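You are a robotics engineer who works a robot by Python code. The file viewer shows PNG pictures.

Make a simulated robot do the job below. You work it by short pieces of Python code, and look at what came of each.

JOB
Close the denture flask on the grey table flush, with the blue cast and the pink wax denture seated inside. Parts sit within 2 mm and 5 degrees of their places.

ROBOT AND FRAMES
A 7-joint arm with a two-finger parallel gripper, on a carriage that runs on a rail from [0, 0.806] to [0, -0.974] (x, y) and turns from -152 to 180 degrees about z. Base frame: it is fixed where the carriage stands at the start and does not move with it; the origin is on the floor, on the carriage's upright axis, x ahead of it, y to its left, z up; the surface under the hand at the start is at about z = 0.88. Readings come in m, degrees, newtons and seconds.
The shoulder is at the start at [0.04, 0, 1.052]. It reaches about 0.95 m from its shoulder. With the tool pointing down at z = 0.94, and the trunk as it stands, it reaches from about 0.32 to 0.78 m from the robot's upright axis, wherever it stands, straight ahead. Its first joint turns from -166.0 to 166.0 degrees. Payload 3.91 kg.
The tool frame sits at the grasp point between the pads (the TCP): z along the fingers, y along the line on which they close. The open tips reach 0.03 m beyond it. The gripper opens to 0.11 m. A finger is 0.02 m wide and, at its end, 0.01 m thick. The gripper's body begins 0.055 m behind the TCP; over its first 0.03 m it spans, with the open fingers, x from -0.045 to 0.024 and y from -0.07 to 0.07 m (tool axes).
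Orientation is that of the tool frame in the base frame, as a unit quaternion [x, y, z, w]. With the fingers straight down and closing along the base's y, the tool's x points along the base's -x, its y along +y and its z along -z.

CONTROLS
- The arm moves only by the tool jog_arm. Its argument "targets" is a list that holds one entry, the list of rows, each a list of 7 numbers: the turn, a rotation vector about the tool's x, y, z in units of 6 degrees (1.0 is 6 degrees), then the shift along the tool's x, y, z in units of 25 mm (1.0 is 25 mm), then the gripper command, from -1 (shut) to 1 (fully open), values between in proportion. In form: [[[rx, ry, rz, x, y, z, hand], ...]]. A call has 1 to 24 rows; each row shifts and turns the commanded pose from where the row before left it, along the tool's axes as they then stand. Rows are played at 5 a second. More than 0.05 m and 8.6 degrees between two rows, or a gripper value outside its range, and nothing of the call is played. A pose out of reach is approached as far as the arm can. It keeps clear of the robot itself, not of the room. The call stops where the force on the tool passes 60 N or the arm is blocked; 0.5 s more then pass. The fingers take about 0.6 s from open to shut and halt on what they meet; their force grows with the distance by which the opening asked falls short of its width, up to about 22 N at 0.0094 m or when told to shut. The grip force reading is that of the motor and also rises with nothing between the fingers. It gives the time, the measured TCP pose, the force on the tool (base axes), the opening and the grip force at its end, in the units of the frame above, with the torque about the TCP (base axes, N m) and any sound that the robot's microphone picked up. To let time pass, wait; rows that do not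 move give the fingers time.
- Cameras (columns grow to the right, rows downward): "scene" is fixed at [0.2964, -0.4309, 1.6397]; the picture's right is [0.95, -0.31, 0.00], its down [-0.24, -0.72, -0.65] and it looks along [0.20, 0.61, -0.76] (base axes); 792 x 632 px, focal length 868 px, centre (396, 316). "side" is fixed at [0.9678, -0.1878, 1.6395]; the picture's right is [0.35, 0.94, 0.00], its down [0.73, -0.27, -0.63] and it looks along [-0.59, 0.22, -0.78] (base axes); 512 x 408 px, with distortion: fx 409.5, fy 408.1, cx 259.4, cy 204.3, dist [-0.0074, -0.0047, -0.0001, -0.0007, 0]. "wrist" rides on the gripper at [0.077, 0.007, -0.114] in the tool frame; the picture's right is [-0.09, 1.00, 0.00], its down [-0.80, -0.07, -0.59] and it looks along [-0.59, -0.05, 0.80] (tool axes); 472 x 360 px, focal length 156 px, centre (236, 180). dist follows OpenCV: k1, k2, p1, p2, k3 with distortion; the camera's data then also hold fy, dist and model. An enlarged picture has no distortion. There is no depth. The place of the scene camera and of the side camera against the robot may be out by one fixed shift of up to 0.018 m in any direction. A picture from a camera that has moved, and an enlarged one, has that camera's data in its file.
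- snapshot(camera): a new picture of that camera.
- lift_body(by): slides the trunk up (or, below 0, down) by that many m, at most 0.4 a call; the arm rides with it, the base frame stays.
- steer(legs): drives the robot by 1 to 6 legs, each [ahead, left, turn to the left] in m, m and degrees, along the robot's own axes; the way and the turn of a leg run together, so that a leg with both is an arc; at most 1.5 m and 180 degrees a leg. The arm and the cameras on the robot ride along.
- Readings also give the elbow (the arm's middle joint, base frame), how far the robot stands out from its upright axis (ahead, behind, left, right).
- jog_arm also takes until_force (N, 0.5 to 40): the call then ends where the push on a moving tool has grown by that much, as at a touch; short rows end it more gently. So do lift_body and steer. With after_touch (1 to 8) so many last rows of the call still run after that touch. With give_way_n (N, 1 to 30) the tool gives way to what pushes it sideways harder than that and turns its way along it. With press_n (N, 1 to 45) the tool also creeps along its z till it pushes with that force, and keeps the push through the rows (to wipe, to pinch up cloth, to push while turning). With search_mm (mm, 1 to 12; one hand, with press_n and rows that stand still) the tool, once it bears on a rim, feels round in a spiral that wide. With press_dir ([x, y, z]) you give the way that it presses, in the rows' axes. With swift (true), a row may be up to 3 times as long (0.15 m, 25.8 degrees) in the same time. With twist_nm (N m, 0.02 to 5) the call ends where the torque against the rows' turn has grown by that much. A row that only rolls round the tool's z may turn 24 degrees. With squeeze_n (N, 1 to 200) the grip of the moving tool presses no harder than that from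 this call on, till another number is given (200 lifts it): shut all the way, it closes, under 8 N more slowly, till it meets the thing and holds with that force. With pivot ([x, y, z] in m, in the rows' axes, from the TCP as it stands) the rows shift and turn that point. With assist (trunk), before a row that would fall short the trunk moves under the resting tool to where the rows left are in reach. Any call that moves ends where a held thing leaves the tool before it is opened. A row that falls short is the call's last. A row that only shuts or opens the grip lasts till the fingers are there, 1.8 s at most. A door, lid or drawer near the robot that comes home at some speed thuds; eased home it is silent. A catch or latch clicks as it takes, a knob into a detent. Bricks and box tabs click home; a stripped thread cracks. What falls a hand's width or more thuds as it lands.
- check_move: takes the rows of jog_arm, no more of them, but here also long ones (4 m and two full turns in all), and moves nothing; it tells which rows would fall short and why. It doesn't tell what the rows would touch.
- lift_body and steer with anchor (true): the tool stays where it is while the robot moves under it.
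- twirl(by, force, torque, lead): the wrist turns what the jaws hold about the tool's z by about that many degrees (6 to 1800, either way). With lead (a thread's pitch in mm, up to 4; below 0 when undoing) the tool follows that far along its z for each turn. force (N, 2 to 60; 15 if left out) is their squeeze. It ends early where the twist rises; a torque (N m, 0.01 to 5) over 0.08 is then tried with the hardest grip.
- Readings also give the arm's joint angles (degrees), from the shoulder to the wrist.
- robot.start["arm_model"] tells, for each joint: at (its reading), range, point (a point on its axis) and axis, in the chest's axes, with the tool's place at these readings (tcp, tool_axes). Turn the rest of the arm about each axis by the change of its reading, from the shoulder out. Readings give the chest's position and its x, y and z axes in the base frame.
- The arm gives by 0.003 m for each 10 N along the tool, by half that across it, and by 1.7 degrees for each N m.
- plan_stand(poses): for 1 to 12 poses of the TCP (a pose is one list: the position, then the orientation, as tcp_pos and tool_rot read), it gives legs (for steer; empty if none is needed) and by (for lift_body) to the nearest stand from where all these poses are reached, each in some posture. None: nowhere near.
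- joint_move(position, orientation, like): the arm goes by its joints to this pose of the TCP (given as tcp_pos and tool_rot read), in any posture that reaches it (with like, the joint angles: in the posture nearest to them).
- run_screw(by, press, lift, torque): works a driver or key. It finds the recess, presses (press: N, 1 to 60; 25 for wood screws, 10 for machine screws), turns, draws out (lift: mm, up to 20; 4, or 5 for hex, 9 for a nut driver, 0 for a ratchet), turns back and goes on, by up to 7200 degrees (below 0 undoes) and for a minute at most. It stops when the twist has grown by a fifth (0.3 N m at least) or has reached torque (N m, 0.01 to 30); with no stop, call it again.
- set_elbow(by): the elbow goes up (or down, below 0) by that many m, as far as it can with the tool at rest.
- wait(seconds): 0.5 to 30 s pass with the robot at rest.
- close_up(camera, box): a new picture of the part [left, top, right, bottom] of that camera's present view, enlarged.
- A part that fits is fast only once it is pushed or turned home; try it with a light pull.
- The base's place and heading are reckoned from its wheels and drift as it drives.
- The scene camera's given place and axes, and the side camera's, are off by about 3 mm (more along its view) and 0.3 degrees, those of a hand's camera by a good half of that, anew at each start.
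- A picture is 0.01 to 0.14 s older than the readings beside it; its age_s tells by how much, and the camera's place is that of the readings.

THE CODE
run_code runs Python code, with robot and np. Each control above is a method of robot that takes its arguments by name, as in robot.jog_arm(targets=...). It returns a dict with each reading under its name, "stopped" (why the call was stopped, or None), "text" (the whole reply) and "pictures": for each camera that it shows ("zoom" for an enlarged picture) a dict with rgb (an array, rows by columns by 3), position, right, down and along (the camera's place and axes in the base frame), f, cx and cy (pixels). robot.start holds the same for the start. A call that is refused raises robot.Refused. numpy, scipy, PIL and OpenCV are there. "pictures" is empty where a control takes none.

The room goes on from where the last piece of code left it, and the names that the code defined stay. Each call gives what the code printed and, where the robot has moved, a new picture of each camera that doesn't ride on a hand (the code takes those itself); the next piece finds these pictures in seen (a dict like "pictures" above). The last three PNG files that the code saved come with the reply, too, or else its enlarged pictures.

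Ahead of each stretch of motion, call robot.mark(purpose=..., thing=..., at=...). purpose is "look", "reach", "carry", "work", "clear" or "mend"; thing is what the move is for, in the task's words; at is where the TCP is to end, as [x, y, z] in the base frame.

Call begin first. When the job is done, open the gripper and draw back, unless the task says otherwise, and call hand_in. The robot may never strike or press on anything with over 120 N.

Request:
begin()

```text
The code runs in /workdir/runs/start0.
t: 0.0
tcp_pos: [0.4983, 0.1295, 1.1393]
tool_rot: [0.0, 1.0, 0.0, 0.0]
ft_force: [-0.3, -0.9, 0.0]
torque: [0.02, -0.02, -0.01]
grip_width: 0.1099
grip_force: 0.0
joint angles: [-19.2, 12.8, -4.0, 94.4, 0.9, 72.9, 15.0]
elbow: [0.1544, 0.0365, 1.4112]
trunk travel left (down, up): [-0.497, 0.093]
robot x, y, heading: [0.0014, 0.0006, -0.1]
stands out: [0.545, 0.209, 1.016, 1.184]
chest position: [0.0004, -0.0003, 1.0511]
chest axes: [[1.0, 0.0, 0.0], [0.0, 1.0, 0.0], [0.0, 0.0, 1.0]]
at 0 s; pictures: scene, side
```

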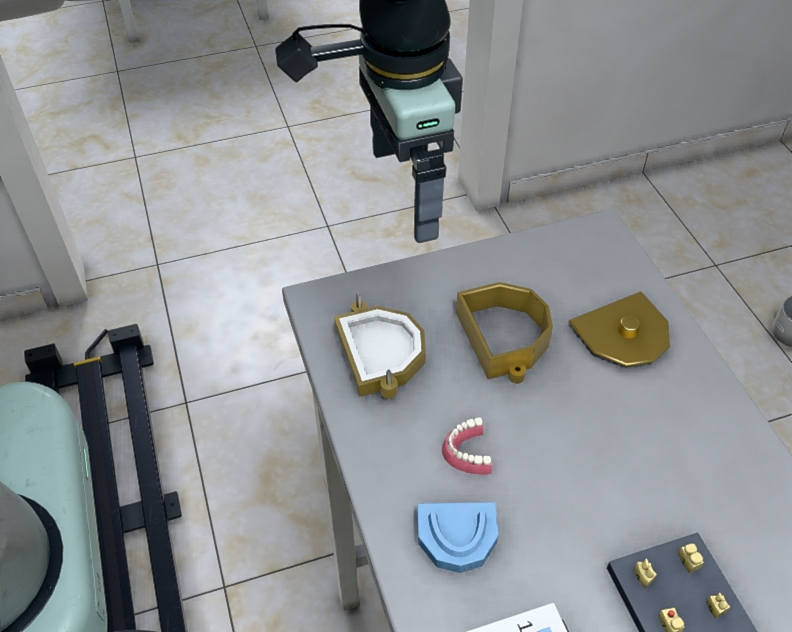

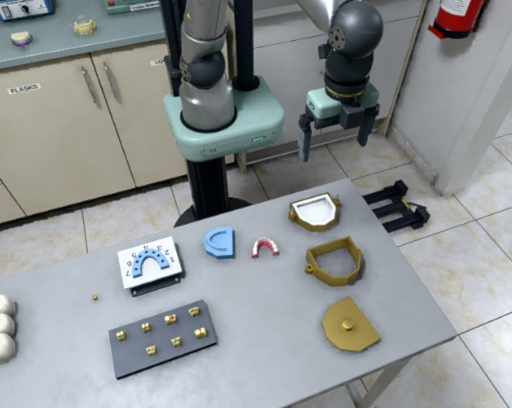

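```python
from PIL import Image
import pickle
print(robot.start.keys())
for k,v in robot.start.items():
    if k not in('pictures','text'): print(k,v)
for k,p in robot.start['pictures'].items():
    print(k,{a:b for a,b in p.items() if a!='rgb'})
r=robot.close_up(camera='scene',box=[320,270,450,410])
z1=r['pictures']['zoom']
print({a:b for a,b in z1.items() if a!='rgb'}, z1['rgb'].shape)
r=robot.close_up(camera='scene',box=[440,265,570,395]); z2=r['pictures']['zoom']
r=robot.close_up(camera='scene',box=[555,265,685,395]); z3=r['pictures']['zoom']
```

```text
dict_keys(['stopped', 'text', 't', 'tcp_pos', 'tool_rot', 'ft_force', 'torque', 'grip_width', 'grip_force', 'joint angles', 'elbow', 'trunk travel left (down, up)', 'robot x, y, heading', 'stands out', 'chest position', 'chest axes', 'pictures', 'arm_model'])
stopped None
t 0.0
tcp_pos [0.4983, 0.1295, 1.1393]
tool_rot [0.0, 1.0, 0.0, 0.0]
ft_force [-0.3, -0.9, 0.0]
torque [0.02, -0.02, -0.01]
grip_width 0.1099
grip_force 0.0
joint angles [-19.2, 12.8, -4.0, 94.4, 0.9, 72.9, 15.0]
elbow [0.1544, 0.0365, 1.4112]
trunk travel left (down, up) [-0.497, 0.093]
robot x, y, heading [0.0014, 0.0006, -0.1]
stands out [0.545, 0.209, 1.016, 1.184]
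chest position [0.0004, -0.0003, 1.0511]
chest axes [[1.0, 0.0, 0.0], [0.0, 1.0, 0.0], [0.0, 0.0, 1.0]]
arm_model {'at': [-19.16, 12.76, -3.97, 94.41, 0.92, 72.86, 15.02], 'range': [[-164.0, 164.0], [-84.0, 118.0], [-147.0, 147.0], [2.0, 147.0], [-164.0, 164.0], [-115.0, 115.0], [-172.0, 172.0]], 'point': [[0.04, 0.0, -0.16], [0.04, 0.0, 0.0], [0.0638, 0.0083, 0.1112], [0.1549, 0.0372, 0.3623], [0.2718, 0.0692, 0.3644], [0.4978, 0.1298, 0.2923], [0.4977, 0.1298, 0.2223]], 'axis': [[0.0, 0.0, -1.0], [-0.3282, 0.9446, 0.0], [0.2087, 0.0725, 0.9753], [-0.2637, 0.9645, -0.0153], [0.9229, 0.2476, -0.2948], [-0.2591, 0.9658, 0.0], [-0.0001, 0.0, -1.0]], 'slides': [False, False, False, False, False, False, False], 'tcp': [0.4977, 0.1298, 0.0873], 'tool_axes': [[-1.0, 0.0, 0.0001], [0.0, 1.0, 0.0], [-0.0001, 0.0, -1.0]]}
scene {'position': array([ 0.2964, -0.4309,  1.6397]), 'right': array([ 0.9501, -0.3121,  0.    ]), 'down': array([-0.238 , -0.7245, -0.6469]), 'along': array([ 0.2019,  0.6146, -0.7626]), 'f': 868.2, 'cx': 396.0, 'cy': 316.0, 'age_s': 0.052}
wrist {'position': array([0.4203, 0.1367, 1.2524]), 'right': array([0.0877, 0.9961, 0.0018]), 'down': array([ 0.8015, -0.0717,  0.5938]), 'along': array([ 0.5917, -0.0506, -0.8046]), 'f': 156.5, 'cx': 236.0, 'cy': 180.0, 'age_s': 0.035}
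side {'position': array([ 0.9678, -0.1878,  1.6395]), 'right': array([0.3512, 0.9363, 0.    ]), 'down': array([ 0.726 , -0.2723, -0.6315]), 'along': array([-0.5912,  0.2217, -0.7754]), 'f': 409.5, 'cx': 259.4, 'cy': 204.3, 'fy': 408.1, 'dist': array([-0.0074, -0.0047, -0.0001, -0.0007,  0.    ]), 'model': 'radial', 'age_s': 0.022}
{'position': array([ 0.2964, -0.4309,  1.6397]), 'right': array([ 0.9501, -0.3121,  0.    ]), 'down': array([-0.238 , -0.7245, -0.6469]), 'along': array([ 0.2019,  0.6146, -0.7626]), 'f': 3919.3, 'cx': 445.7, 'cy': 207.7, 'age_s': 0.052} (632, 792, 3)
at 0 s; pictures: 002_zoom.png, 003_zoom.png, 004_zoom.png
```

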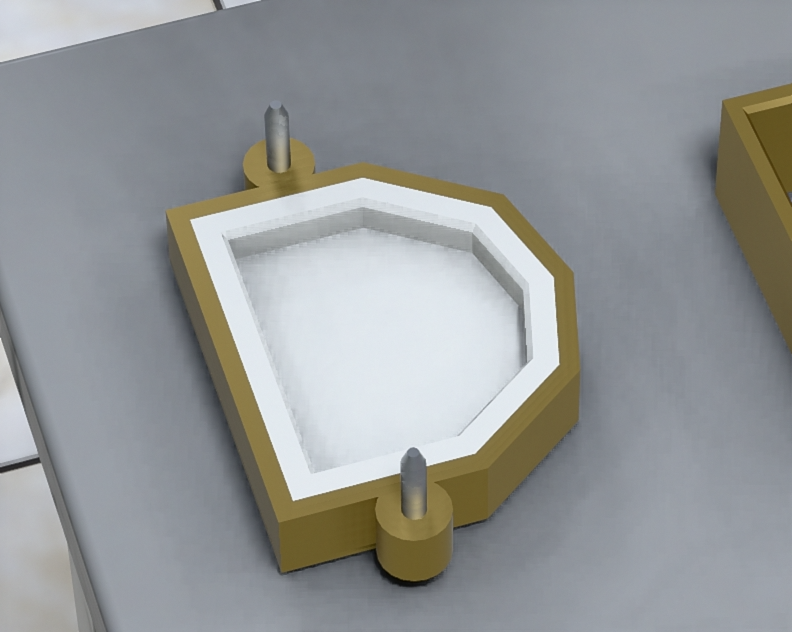

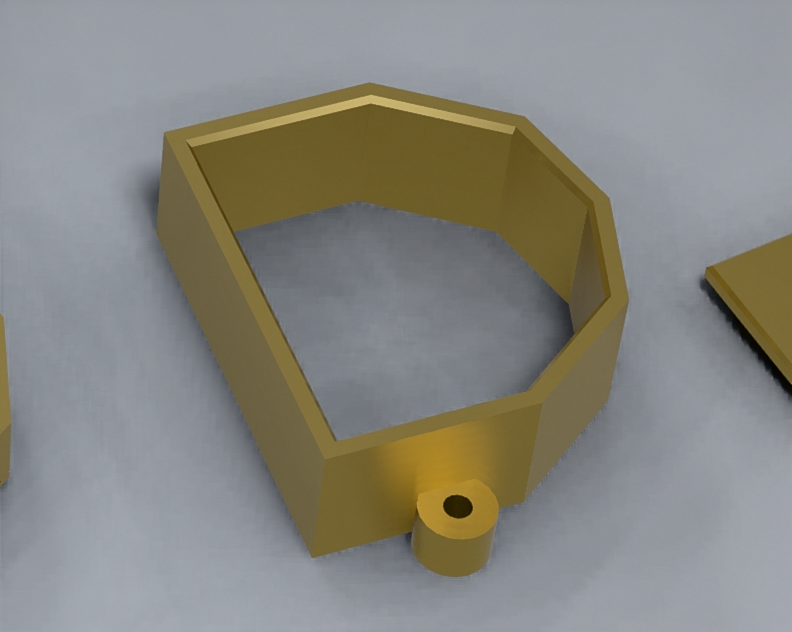

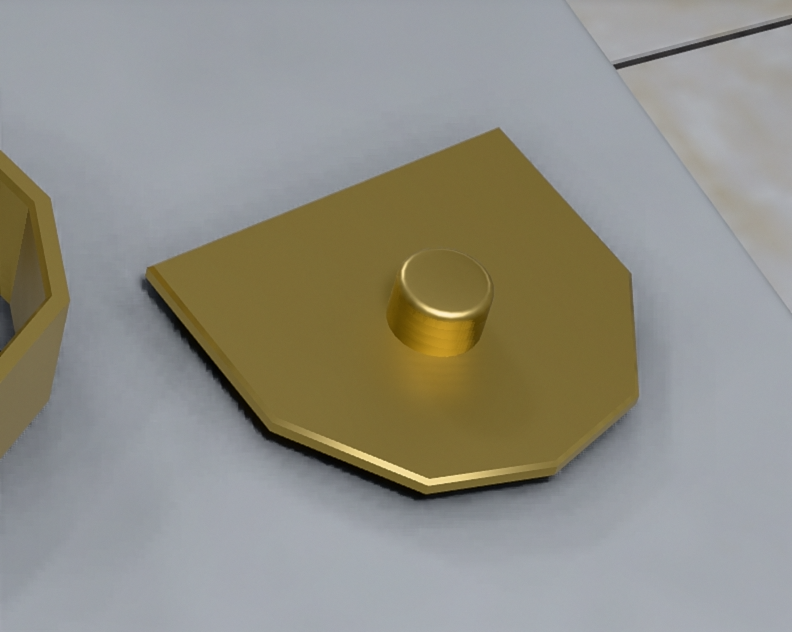

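```python
r=robot.close_up(camera='scene',box=[415,395,525,495]); z4=r['pictures']['zoom']
r=robot.close_up(camera='scene',box=[400,485,515,585]); z5=r['pictures']['zoom']
r=robot.snapshot(camera='wrist'); w0=r['pictures']['wrist']
Image.fromarray(z4['rgb']).save('a.png');Image.fromarray(z5['rgb']).save('b.png');Image.fromarray(w0['rgb']).resize((944,720),Image.LANCZOS).save('c.png')
for z in (z1,z2,z3,z4,z5): print(z['f'],z['cx'],z['cy'])
```

```text
3919.3 445.7 207.7
4220.8 -133.9 247.9
4220.8 -693.0 247.9
5487.0 -71.7 -499.3
5487.0 7.3 -1068.1
at 0 s; pictures: a.png, b.png, c.png
```

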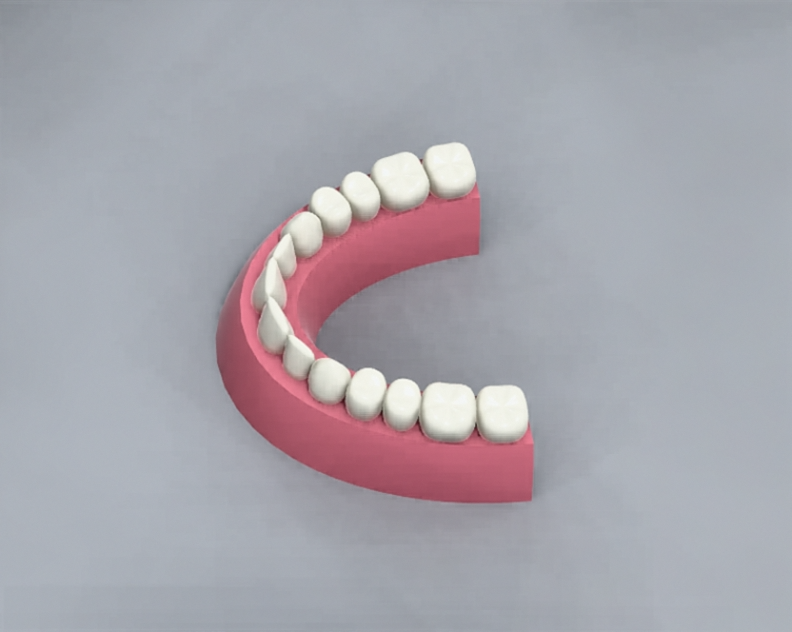

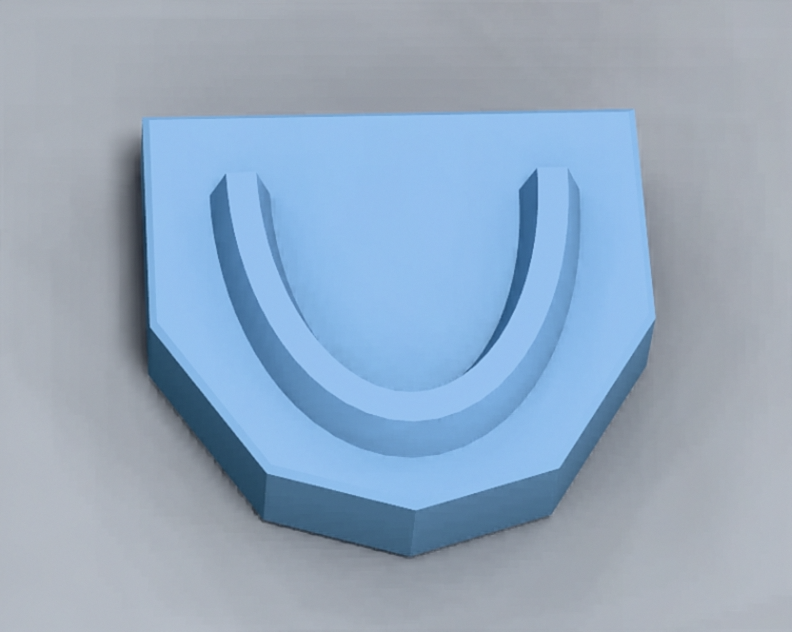

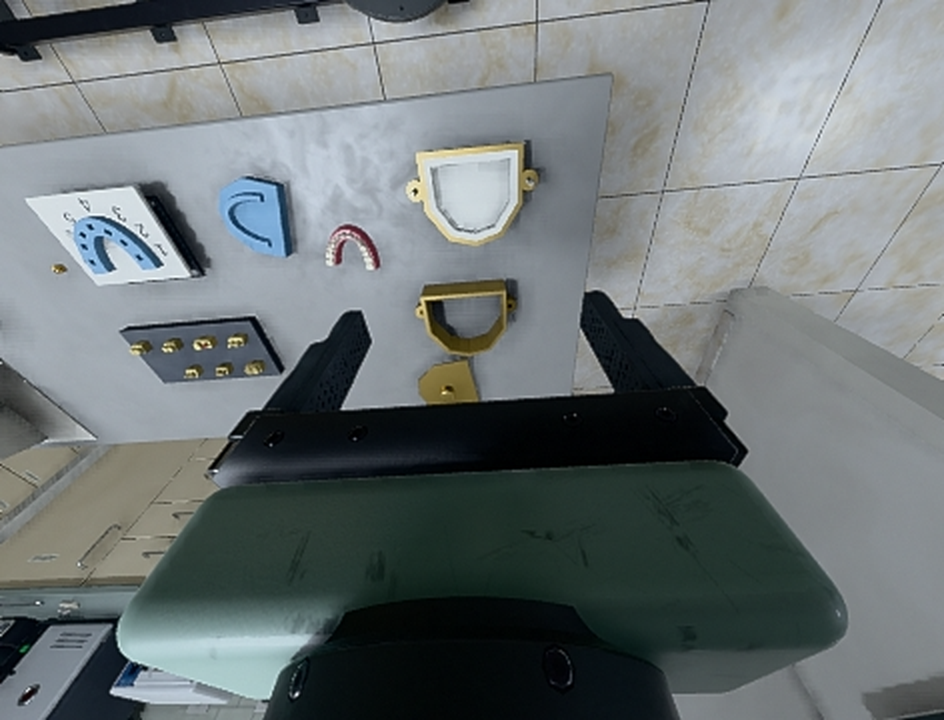

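```python
def cu(cam,box):
    return robot.close_up(camera=cam,box=box)['pictures']['zoom']
s1=cu('side',[272,178,357,246]); s2=cu('side',[292,226,377,294]); s3=cu('side',[308,290,393,358])
for z in (s1,s2,s3): print(z['f'],z['cx'],z['cy'],z['rgb'].shape, [k for k in z])
```

```text
2457.4 -75.0 158.4 (410, 512, 3) ['position', 'right', 'down', 'along', 'f', 'cx', 'cy', 'age_s', 'rgb']
2451.5 -194.3 -130.3 (410, 512, 3) ['position', 'right', 'down', 'along', 'f', 'cx', 'cy', 'age_s', 'rgb']
2445.7 -289.7 -514.2 (410, 512, 3) ['position', 'right', 'down', 'along', 'f', 'cx', 'cy', 'age_s', 'rgb']
at 0 s; pictures: 008_zoom.png, 009_zoom.png, 010_zoom.png
```

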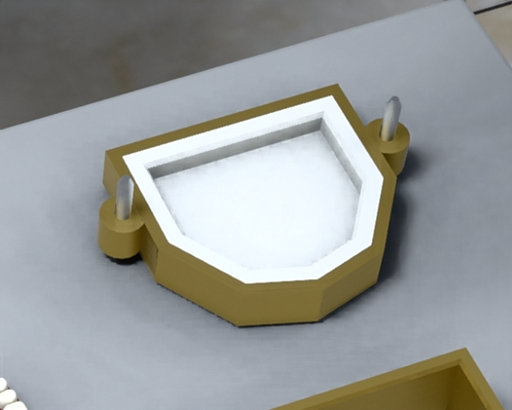

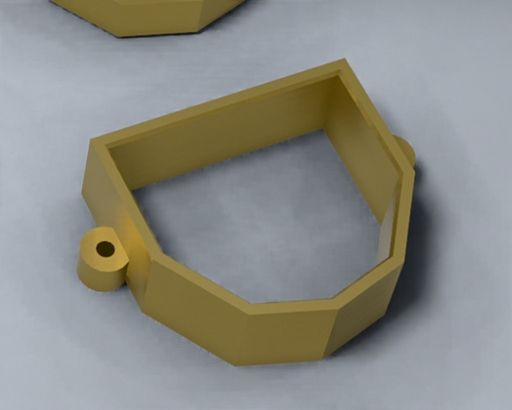

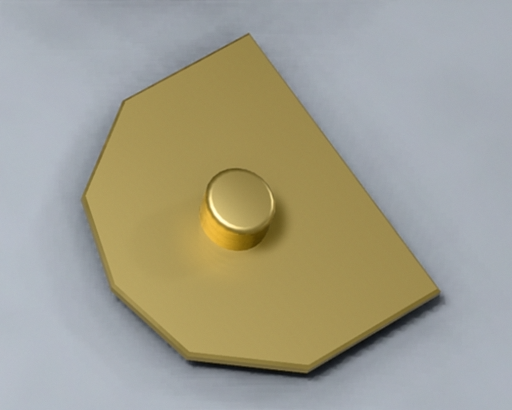

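```python
s4=cu('side',[198,210,283,278])
w1=cu('wrist',[196,65,276,126]); w2=cu('wrist',[105,80,195,149])
for z in (s4,w1,w2): print(z['f'],z['cx'],z['cy'],z['rgb'].shape, [k for k in z])
```

```text
2457.4 369.2 -34.4 (410, 512, 3) ['position', 'right', 'down', 'along', 'f', 'cx', 'cy', 'age_s', 'rgb']
923.1 236.0 678.5 (360, 472, 3) ['position', 'right', 'down', 'along', 'f', 'cx', 'cy', 'age_s', 'rgb']
816.3 684.7 521.7 (360, 472, 3) ['position', 'right', 'down', 'along', 'f', 'cx', 'cy', 'age_s', 'rgb']
at 0 s; pictures: 011_zoom.png, 012_zoom.png, 013_zoom.png
```

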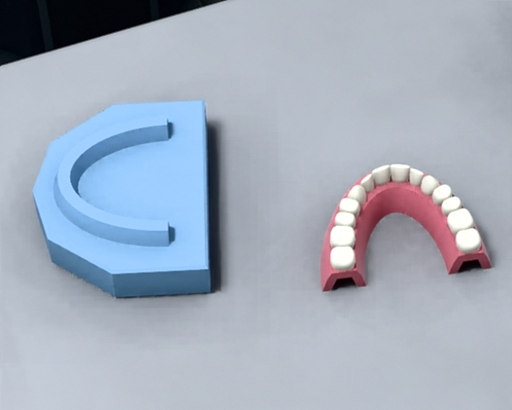

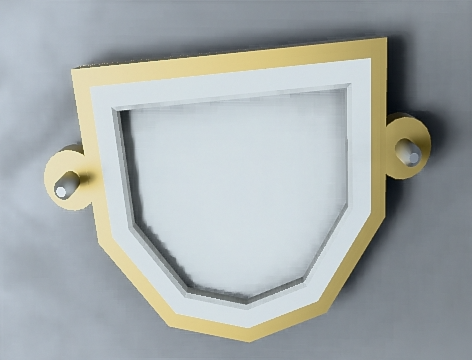

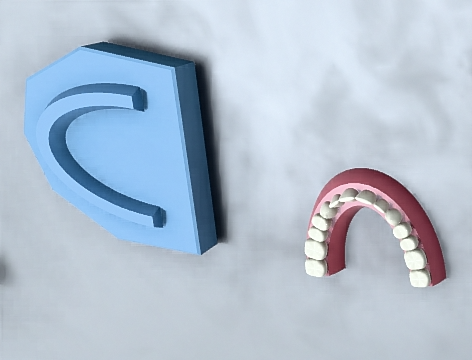

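```python
w3=cu('wrist',[194,128,274,189]); w4=cu('wrist',[186,160,266,221])
def ray(c,u,v):
    d=c['right']*(u-c['cx'])/c['f']+c['down']*(v-c['cy'])/c.get('fy',c['f'])+c['along']
    return np.array(c['position']),d/np.linalg.norm(d)
def proj(c,P):
    P=np.atleast_2d(P)-c['position']
    z=P@c['along']
    return np.stack([c['cx']+c['f']*(P@c['right'])/z,c['cy']+c.get('fy',c['f'])*(P@c['down'])/z],-1)
def onz(c,u,v,z):
    o,d=ray(c,u,v); return o+d*(z-o[2])/d[2]
def tri(obs):
    A=np.zeros((3,3));b=np.zeros(3)
    for c,u,v in obs:
        o,d=ray(c,u,v);M=np.eye(3)-np.outer(d,d);A+=M;b+=M@o
    P=np.linalg.solve(A,b)
    res=[]
    for c,u,v in obs:
        o,d=ray(c,u,v);res.append(np.linalg.norm(np.cross(P-o,d)))
    return P,np.array(res)*1000
np.set_printoptions(precision=4,suppress=True,linewidth=160)
# plaster outer corners
sc=[(191,220),(363,178),(491,207),(553,277),(559,364),(475,453),(293,500)]
sd=[(332,96),(383,177),(371,245),(317,279),(245,283),(169,243),(123,156)]
wr=[(371,58),(370,214),(319,301),(248,328),(177,315),(111,234),(90,86)]
for a,b,c in zip(sc,sd,wr):
    print(tri([(z1,*a),(s1,*b)]),tri([(z1,*a),(w1,*c)]),tri([(s1,*b),(w1,*c)]))
```

```text
(array([0.4312, 0.1845, 0.8988]), array([1.8928, 1.8928])) (array([0.4352, 0.1792, 0.9015]), array([4.2937, 4.2937])) (array([0.4394, 0.1783, 0.9126]), array([1.2642, 1.2642]))
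(array([0.4756, 0.184 , 0.8994]), array([2.0327, 2.0327])) (array([0.4794, 0.1781, 0.9037]), array([4.4577, 4.4577])) (array([0.4828, 0.178 , 0.9128]), array([1.3587, 1.3587]))
(array([0.503, 0.165, 0.899]), array([1.7998, 1.7998])) (array([0.5063, 0.1595, 0.9041]), array([4.2899, 4.2899])) (array([0.5093, 0.1599, 0.9113]), array([1.0725, 1.0725]))
(array([0.5102, 0.1388, 0.8991]), array([1.7449, 1.7449])) (array([0.5133, 0.1332, 0.9047]), array([4.2656, 4.2656])) (array([0.5163, 0.1342, 0.9114]), array([1.0602, 1.0602]))
(array([0.5026, 0.1127, 0.8994]), array([1.7726, 1.7726])) (array([0.5063, 0.108 , 0.9039]), array([4.5675, 4.5675])) (array([0.5092, 0.1089, 0.9119]), array([0.5099, 0.5099]))
(array([0.4752, 0.0941, 0.8988]), array([1.7286, 1.7286])) (array([0.4783, 0.0888, 0.9038]), array([3.9222, 3.9222])) (array([0.4816, 0.0903, 0.9109]), array([1.0701, 1.0701]))
(array([0.4304, 0.0945, 0.899 ]), array([1.9195, 1.9195])) (array([0.4346, 0.0895, 0.9023]), array([4.4228, 4.4228])) (array([0.4388, 0.0907, 0.9127]), array([0.5598, 0.5598]))
at 0 s; pictures: 014_zoom.png, 015_zoom.png
```

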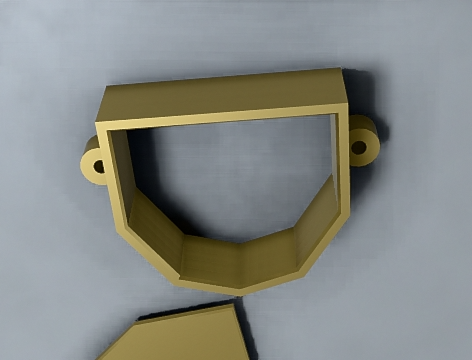

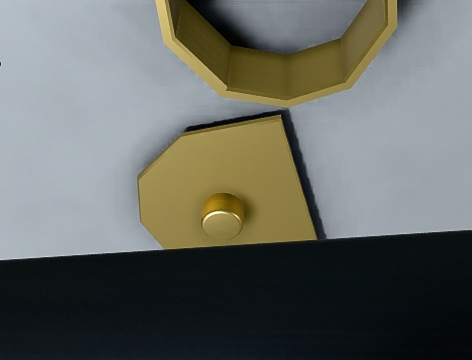

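```python
g1=cu('scene',[355,130,490,250]); g2=cu('side',[290,100,385,176]); g3=cu('wrist',[140,125,340,225])
for z in (g1,g2,g3): print(z['f'],z['cx'],z['cy'])
tcp=np.array([0.4983, 0.1295, 1.1393])
for sy in (-1,1):
  for yy in (.055,.065):
    for sx in(-1,1):
        P=tcp+[sx*.01,sy*yy,-.03]; print(P,proj(g1,P),proj(g2,P),proj(g3,P))
```

```text
4572.5 256.4 979.6
2192.2 -162.9 561.3
369.3 226.6 191.8
[0.4883 0.0745 1.1093] [[405.5451 562.7825]] [[ 61.9003 314.5736]] [[ 95.5535 131.2032]]
[0.5083 0.0745 1.1093] [[519.3941 536.285 ]] [[ 86.2699 353.597 ]] [[108.4592 170.1629]]
[0.4883 0.0645 1.1093] [[425.8573 603.6625]] [[ 35.2164 321.7983]] [[ 72.8386 133.0611]]
[0.5083 0.0645 1.1093] [[540.528  576.7288]] [[ 59.232  361.0545]] [[ 87.2794 171.7767]]
[0.4883 0.1845 1.1093] [[202.1717 153.4757]] [[345.3757 237.8225]] [[355.3366 109.9555]]
[0.5083 0.1845 1.1093] [[307.6915 131.1506]] [[373.3484 274.4166]] [[350.0224 151.7569]]
[0.4883 0.1945 1.1093] [[185.3308 119.582 ]] [[370.2665 231.0833]] [[379.8939 107.9469]]
[0.5083 0.1945 1.1093] [[290.1526  97.5864]] [[398.5419 267.4679]] [[372.7944 150.0218]]
at 0 s; pictures: 016_zoom.png, 017_zoom.png, 018_zoom.png
```

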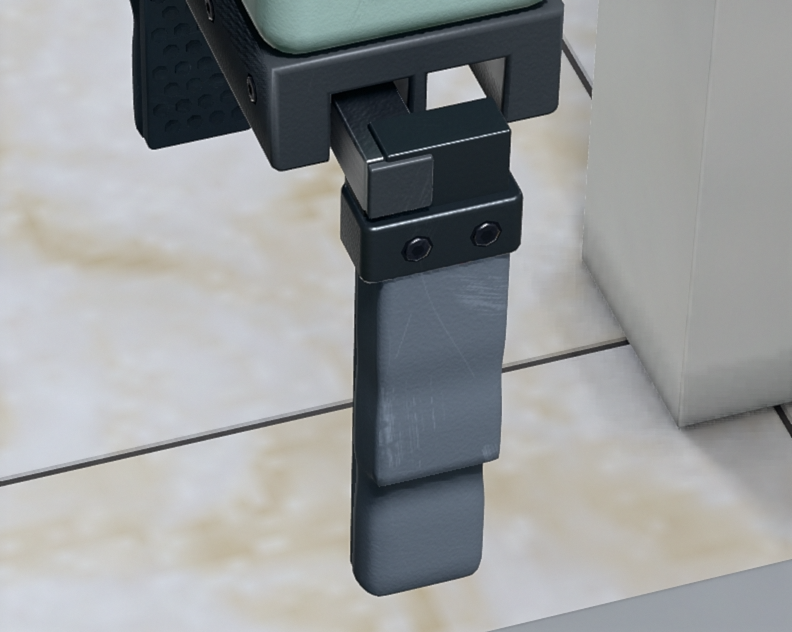

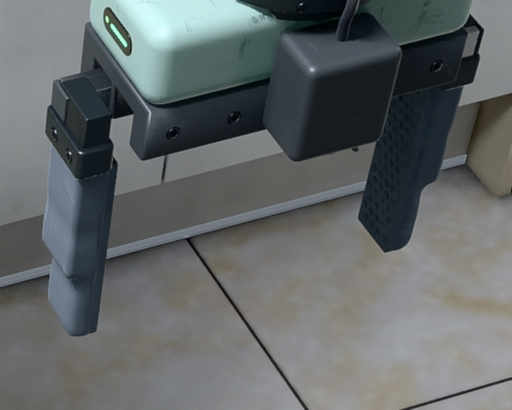

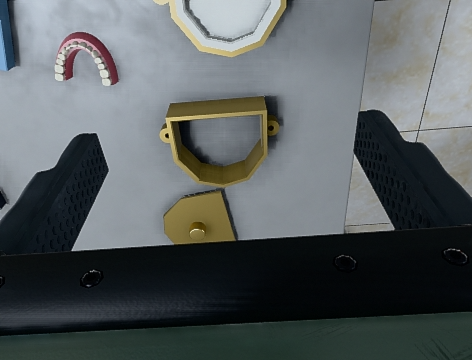

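```python
from scipy.optimize import least_squares
from scipy.spatial.transform import Rotation as Rot
import cv2
for z in (z1,z2,z3,z4,z5,g1): z['cam']='scene'
for z in (s1,s2,s3,s4,g2): z['cam']='side'
for z in (w0,w1,w2,w3,w4,g3): z['cam']='wrist'; z['R']=Rot.from_quat([0,1,0,0]).as_matrix()
def corr(c,p):
    # p: shift3, scene pos3 rot3, side pos3 rot3, wrist pos3 rot3 (tool axes)
    c2={k:c[k] for k in c}
    if c['cam']=='scene': dp=p[0:3]+p[3:6]; rv=p[6:9]
    elif c['cam']=='side': dp=p[0:3]+p[9:12]; rv=p[12:15]
    else: dp=c['R']@p[15:18]; rv=c['R']@p[18:21]
    R=Rot.from_rotvec(rv).as_matrix()
    c2['position']=c['position']+dp
    for k in('right','down','along'): c2[k]=R@c[k]
    return c2
OBS={}
def add(name,c,pts):
    for i,q in enumerate(pts):
        if q is not None: OBS.setdefault((name,i),[]).append((c,q))
add('pl',z1,sc);add('pl',s1,sd);add('pl',w1,wr)
add('bo',z1,[(166,210),(363,163),(503,194),(573,272),(579,372),(487,469),(280,521)])
add('bo',s1,[(338,84),(397,176),None,(321,290),None,None,(106,151)])
add('bo',w1,[(387,37),(385,218),(330,315),(250,343),(170,327),(98,243),(71,69)])
add('pin',z1,[(276,104),(413,452)]);add('pin',s1,[(395,99),(126,179)]);add('pin',w1,[(413,158),(61,191)])
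add('rt',z2,[(164,132),(370,82),(524,116),(609,198),(629,299),(542,403),(325,459)])
add('rt',s2,[(345,58),(414,171),(404,264),(339,309),(246,314),(154,262),(90,140)])
add('rt',w3,[(348,102),(349,218),(304,278),(242,296),(176,286),(116,232),(95,122)])
add('rb',z2,[(157,232),None,None,None,(609,401),(524,501),(312,557)])
add('rb',s2,[None,None,None,None,(236,365),(142,311),(82,193)])
add('rb',w3,[(342,68),None,None,None,None,None,(107,86)])
add('lug',z2,[(458,506)]);add('lug',s2,[(105,248)]);add('lug',w3,[(100,166)])
add('knob',z3,[(444,282)]);add('knob',s3,[(241,199)]);add('knob',w4,[(222,225)])
add('ct',z5,[(143,117),(149,327),(267,474),(415,510),(560,468),(655,319),(634,110)])
add('ct',s4,[(204,100),(113,104),(52,142),(33,190),(48,241),(112,275),(209,268)])
add('ct',w2,[(175,67),(81,46),(28,78),(24,131),(54,190),(120,239),(201,255)])
add('rid',z5,[(241,172),(552,168)]);add('rid',s4,[(167,122),(168,227)]);add('rid',w2,[(132,90),(154,221)])
keys=[k for k in OBS if len(OBS[k])>1]
X0=np.array([tri([(c,*q) for c,q in OBS[k]])[0] for k in keys])
sig=np.r_[[.01]*3,[.002]*3,[np.radians(.2)]*3,[.002]*3,[np.radians(.2)]*3,[.0012]*3,[np.radians(.12)]*3]
KNOWN=[]
def res(x):
    p=x[:21]*sig;X=x[21:].reshape(-1,3);out=[x[:21]]
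    cache={}
    for k,P in zip(keys,X):
        for c,q in OBS[k]:
            if id(c) not in cache: cache[id(c)]=corr(c,p)
            out.append((proj(cache[id(c)],P)[0]-q)/1.0)
    for c,P,q,s in KNOWN: out.append((proj(corr(c,p),P)[0]-q)/s)
    return np.concatenate(out)
sol=least_squares(res,np.r_[np.zeros(21),X0.ravel()],loss='soft_l1',x_scale=np.r_[np.ones(21),np.full(X0.size,.001)])
CP=sol.x[:21]*sig;X=sol.x[21:].reshape(-1,3)
print(sol.x[:21]);print(CP*1000);print(np.sqrt(np.mean(sol.fun[21:]**2)))
for k,P in zip(keys,X): print(k,P,[np.round(proj(corr(c,CP),P)[0]-q,1) for c,q in OBS[k]])
def overlay(c,segs,scale=2,pts=(),col=(255,0,0)):
    im=cv2.resize(c['rgb'],None,fx=scale,fy=scale,interpolation=cv2.INTER_CUBIC)
    cc=corr(c,CP)
    for S in segs:
        q=(proj(cc,np.array(S))+.5)*scale-.5
        cv2.polylines(im,[np.round(q*16).astype(np.int32)],False,col,1,cv2.LINE_AA,4)
    return im
def fingers(tcp,R,w):
    segs=[]
    for sy in(-1,1):
        L=[np.array([sx*.01,sy*(w/2+t),.03]) for sx,t in((-1,0),(1,0),(1,.01),(-1,.01),(-1,0))]
        segs.append([tcp+R@l for l in L])
        for l in L[:4]: segs.append([tcp+R@l,tcp+R@(l-[0,0,.03])])
    return segs
R0=Rot.from_quat([0,1,0,0]).as_matrix()
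for n,g in zip('abc',(g1,g2,g3)): Image.fromarray(overlay(g,fingers(tcp,R0,.11),scale=1.5 if n=='a' else 2)).save(n+'.png')
```

```text
[ 0.8745 -0.7044 -0.1403  0.1741 -0.0585 -0.2771  1.4385  0.0228  0.2948 -0.0399 -0.0569  0.2464  0.2028  0.1419  0.4132  0.0793  0.0693 -0.0167  1.0874
  0.0207  0.5211]
[ 8.7454 -7.0438 -1.4029  0.3483 -0.1169 -0.5543  5.0211  0.0796  1.0291 -0.0799 -0.1139  0.4929  0.7078  0.4952  1.4422  0.0951  0.0831 -0.02    2.2775
  0.0434  1.0914]
1.0470008946138463
('pl', 0) [0.4395 0.1777 0.9012] [array([-0.4,  0.1]), array([-0., -0.]), array([-0. ,  0.5])]
('pl', 1) [0.484  0.1772 0.9018] [array([ 0.1, -0.5]), array([-0.3,  0.5]), array([-0.1, -0.4])]
('pl', 2) [0.5113 0.1586 0.9012] [array([-0.1,  0. ]), array([ 0.6, -0. ]), array([-0.5, -0.1])]
('pl', 3) [0.5185 0.1323 0.9014] [array([0.2, 0.2]), array([ 0.2, -0.3]), array([ 0., -0.])]
('pl', 4) [0.5111 0.1065 0.9014] [array([ 0.3, -0.3]), array([0.7, 0.2]), array([-0.9, -1.3])]
('pl', 5) [0.4834 0.0875 0.9012] [array([-0.3,  0.5]), array([-0.5, -0.7]), array([1. , 2.6])]
('pl', 6) [0.439  0.0879 0.9012] [array([-0.3, -0.2]), array([-0.3,  0.3]), array([0. , 0.2])]
('bo', 0) [0.4346 0.1828 0.9011] [array([-0.4,  0.2]), array([-0.2, -0.2]), array([0.2, 0.6])]
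('bo', 1) [0.4856 0.1823 0.9015] [array([ 0.1, -1.1]), array([-0.5,  1.3]), array([-0.2, -0.9])]
('bo', 2) [0.5161 0.1627 0.9   ] [array([ 0.8, -0.3]), array([-0.1, -2.4])]
('bo', 3) [0.5237 0.1324 0.9013] [array([0.4, 0.2]), array([ 2.6, -0.4]), array([-0.7, -0.7])]
('bo', 4) [0.5153 0.1036 0.9001] [array([ 0.7, -0.2]), array([-0.1, -1.9])]
('bo', 5) [0.4848 0.0823 0.9012] [array([ 0.4, -0.1]), array([-0. , -0.6])]
('bo', 6) [0.4342 0.0828 0.9015] [array([-0.5,  0.3]), array([-0.3, -0.4]), array([0.3, 1.4])]
('pin', 0) [0.4655 0.1883 0.9237] [array([0.1, 0.3]), array([-0.3, -0.4]), array([0.5, 0.3])]
('pin', 1) [0.4649 0.0766 0.923 ] [array([0.1, 0.5]), array([ 0.2, -0.9]), array([0.3, 0.3])]
('rt', 0) [0.573  0.1623 0.9153] [array([-0.4,  0.2]), array([-0.1,  0. ]), array([0.2, 1. ])]
('rt', 1) [0.624  0.1614 0.9163] [array([ 0.4, -0.4]), array([-0.3,  0.1]), array([ 0. , -1.2])]
('rt', 2) [0.6543 0.141  0.9151] [array([0.9, 0.4]), array([ 0.3, -1.3]), array([ 0.4, -0.5])]
('rt', 3) [0.6622 0.1121 0.9149] [array([-0.4, -0. ]), array([0.3, 0.3]), array([-0.7,  0.4])]
('rt', 4) [0.6535 0.0827 0.9156] [array([-0.3,  0.3]), array([ 2.3, -0.1]), array([-2.2,  0.3])]
('rt', 5) [0.6238 0.0624 0.9143] [array([0.8, 0.2]), array([-0.3, -0.9]), array([ 1.8, -0.4])]
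('rt', 6) [0.5725 0.0624 0.915 ] [array([0.1, 0.4]), array([ 0.1, -0.5]), array([0.3, 0.3])]
('rb', 0) [0.5735 0.1629 0.8792] [array([-0.2,  0.1]), array([0.1, 0.4])]
('rb', 4) [0.654  0.0829 0.8792] [array([-0.5, -0.9]), array([-1.5,  2. ])]
('rb', 5) [0.6236 0.0621 0.8795] [array([-0.2, -0.3]), array([-0.4,  0.5])]
('rb', 6) [0.5725 0.0626 0.8793] [array([-0.2, -0.2]), array([-0.2,  0.4]), array([-0.1,  0.1])]
('lug', 0) [0.6032 0.056  0.8937] [array([-0.4,  0.1]), array([-0.4,  0.2]), array([0.4, 1.3])]
('knob', 0) [0.7429 0.0703 0.9025] [array([-0.3, -0. ]), array([-0.4,  0.3]), array([0.4, 0.7])]
('ct', 0) [ 0.4484 -0.063   0.8959] [array([-0.1,  0. ]), array([0.5, 0.2]), array([-0.4,  0.2])]
('ct', 1) [ 0.4382 -0.0954  0.8957] [array([ 0.1, -0.1]), array([0.5, 0.5]), array([-0.5, -0.7])]
('ct', 2) [ 0.4469 -0.1219  0.8951] [array([-0.2, -0.4]), array([-0.7,  1.7]), array([-0.2, -0.2])]
('ct', 3) [ 0.465  -0.1339  0.8957] [array([-0.4, -0.1]), array([-0.2,  0.6]), array([-0.2,  0.6])]
('ct', 4) [ 0.4873 -0.1343  0.8951] [array([0.5, 0.2]), array([ 0.7, -0.6]), array([-0. , -0.9])]
('ct', 5) [ 0.5092 -0.117   0.8951] [array([0.3, 0. ]), array([ 0.6, -0.1]), array([-0.3, -1. ])]
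('ct', 6) [ 0.519  -0.0847  0.8957] [array([-0.1, -0.4]), array([-1.,  1.]), array([-0.1, -0.4])]
('rid', 0) [ 0.4577 -0.08    0.9038] [array([-0.2,  0.4]), array([ 0. , -2.1]), array([ 0.6, 11.8])]
('rid', 1) [ 0.5017 -0.0934  0.9032] [array([0.1, 0.3]), array([ 0.4, -0.8]), array([0.2, 0.2])]
at 0 s; pictures: a.png, b.png, c.png
```

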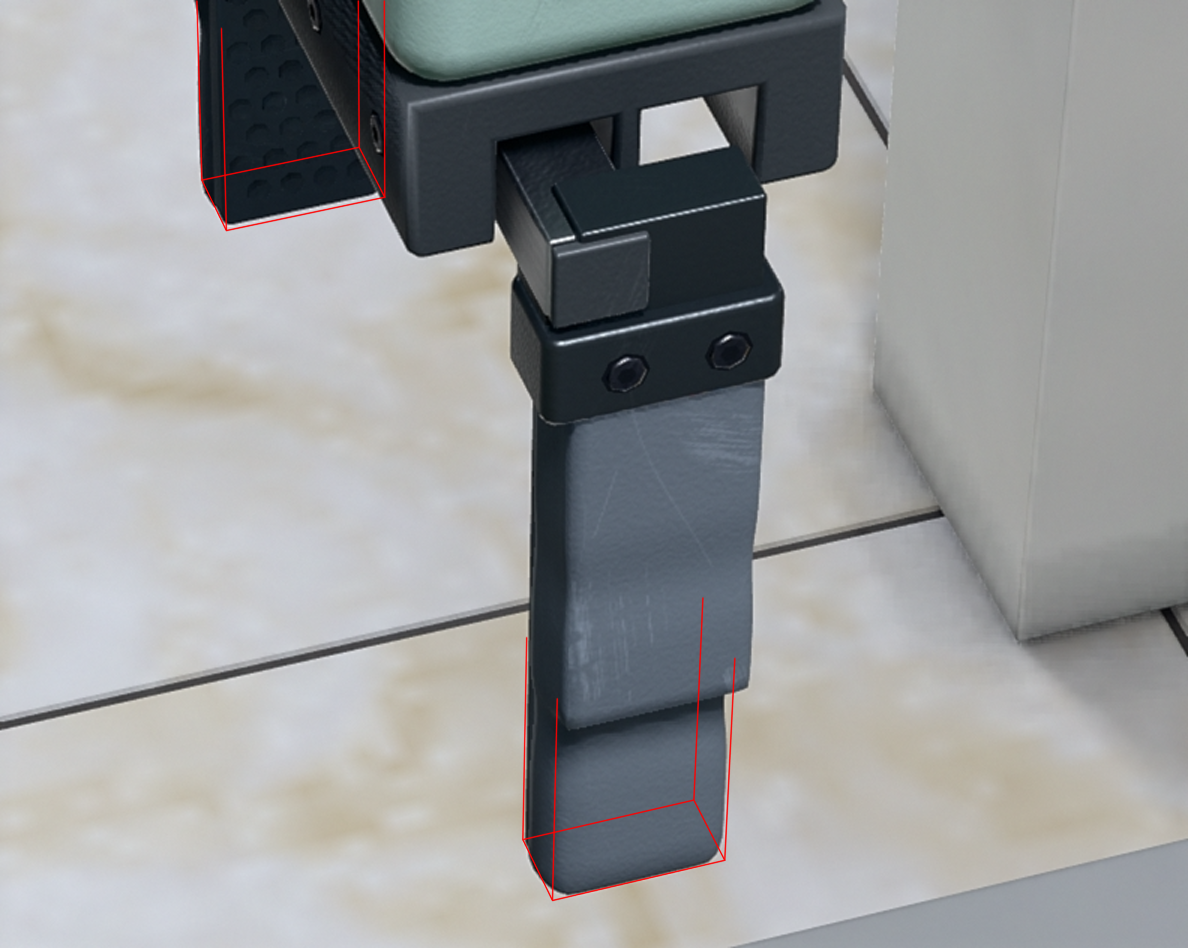

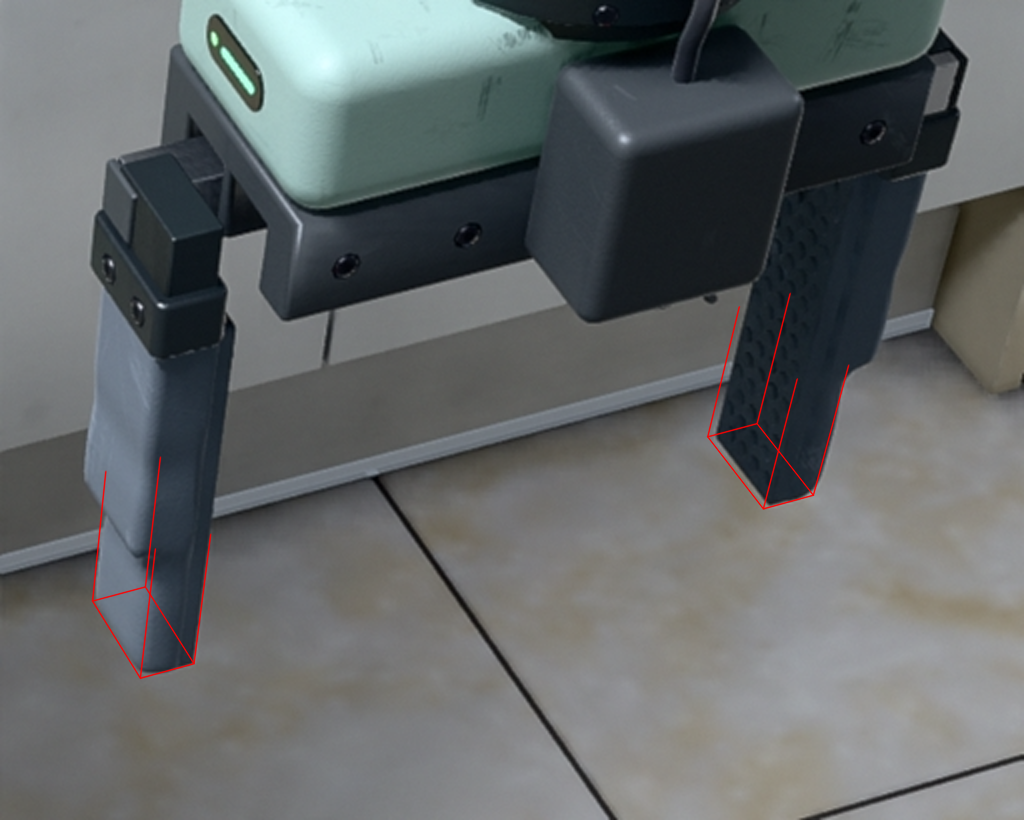

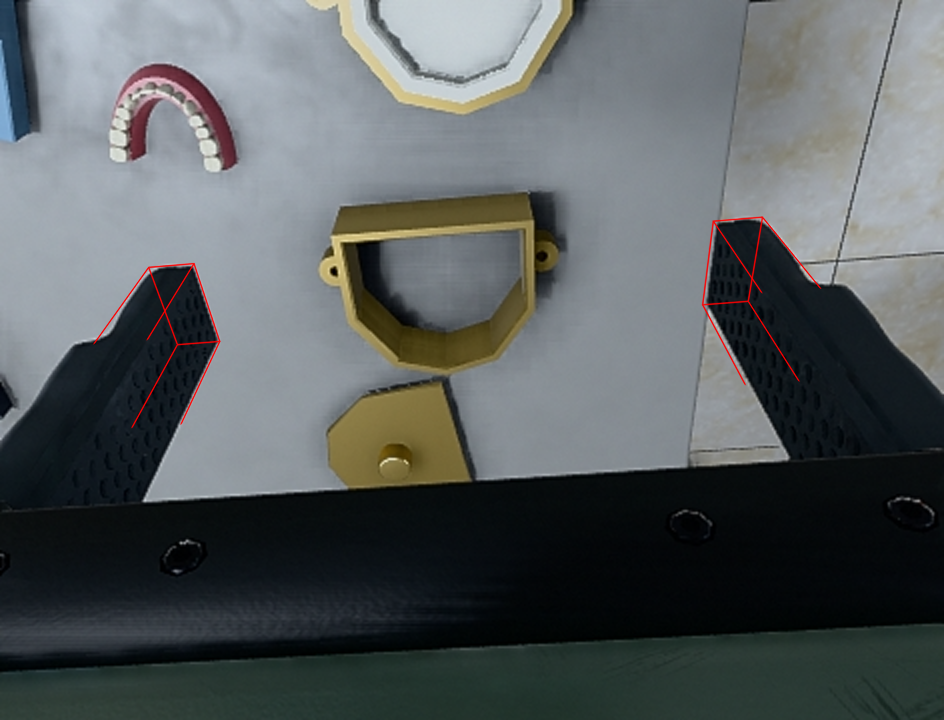

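```python
C=lambda c:corr(c,CP)
ZT=0.8793
def crop(c,box,s,name):
    im=Image.fromarray(c['rgb']).crop(box); im=im.resize((im.width*s,im.height*s),Image.BICUBIC); im.save(name)
print('pocket top')
for q in [(222,233),(363,198),(476,224),(527,281),(533,358),(460,435),(311,473)]: print(onz(C(z1),*q,0.9013))
for q in [(112,106),(352,83),(352,207),(305,283),(248,304),(187,297),(127,228)]: print('w',onz(C(w1),*q,0.9013))
print('inner',tri([(C(z1),229,240),(C(s1),321,118),(C(w1),346,88)]),tri([(C(z1),363,207),(C(w1),347,204)]))
print('floor',tri([(C(z1),364,227),(C(w1),345,201)]))
for z in (0.8993,0.895,0.8933,0.8913,0.8893):
    print(z,onz(C(z1),363,207,z),onz(C(z1),364,227,z),onz(C(s1),321,118,z),onz(C(s1),320,130,z))
crop(z1,(180,150,580,400),3,'a.png'); crop(s4,(305,150,505,305),6,'b.png'); crop(w2,(290,155,460,300),6,'c.png')
```

```text
pocket top
[0.4457 0.1712 0.9013]
[0.4821 0.1712 0.9013]
[0.506  0.1544 0.9013]
[0.5121 0.1333 0.9013]
[0.5057 0.1102 0.9013]
[0.4818 0.0937 0.9013]
[0.4452 0.094  0.9013]
w [0.4449 0.0941 0.9013]
w [0.4456 0.1717 0.9013]
w [0.4815 0.1712 0.9013]
w [0.5047 0.154  0.9013]
w [0.5101 0.133  0.9013]
w [0.5057 0.1112 0.9013]
w [0.4812 0.0932 0.9013]
inner (array([0.447 , 0.1698, 0.8994]), array([0.2388, 0.3398, 0.1827])) (array([0.4811, 0.1696, 0.8998]), array([0.4426, 0.4426]))
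floor (array([0.4813, 0.1696, 0.8921]), array([0.351, 0.351]))
0.8993 [0.4817 0.17   0.8993] [0.48   0.1637 0.8993] [0.447  0.1694 0.8993] [0.4524 0.1663 0.8993]
0.895 [0.4827 0.1736 0.895 ] [0.481  0.1672 0.895 ] [0.444  0.1716 0.895 ] [0.4494 0.1684 0.895 ]
0.8933 [0.4831 0.175  0.8933] [0.4814 0.1686 0.8933] [0.4427 0.1724 0.8933] [0.4482 0.1693 0.8933]
0.8913 [0.4836 0.1766 0.8913] [0.4819 0.1703 0.8913] [0.4413 0.1734 0.8913] [0.4468 0.1702 0.8913]
0.8893 [0.4841 0.1783 0.8893] [0.4824 0.1719 0.8893] [0.4399 0.1744 0.8893] [0.4454 0.1712 0.8893]
at 0 s; pictures: a.png, b.png, c.png
```

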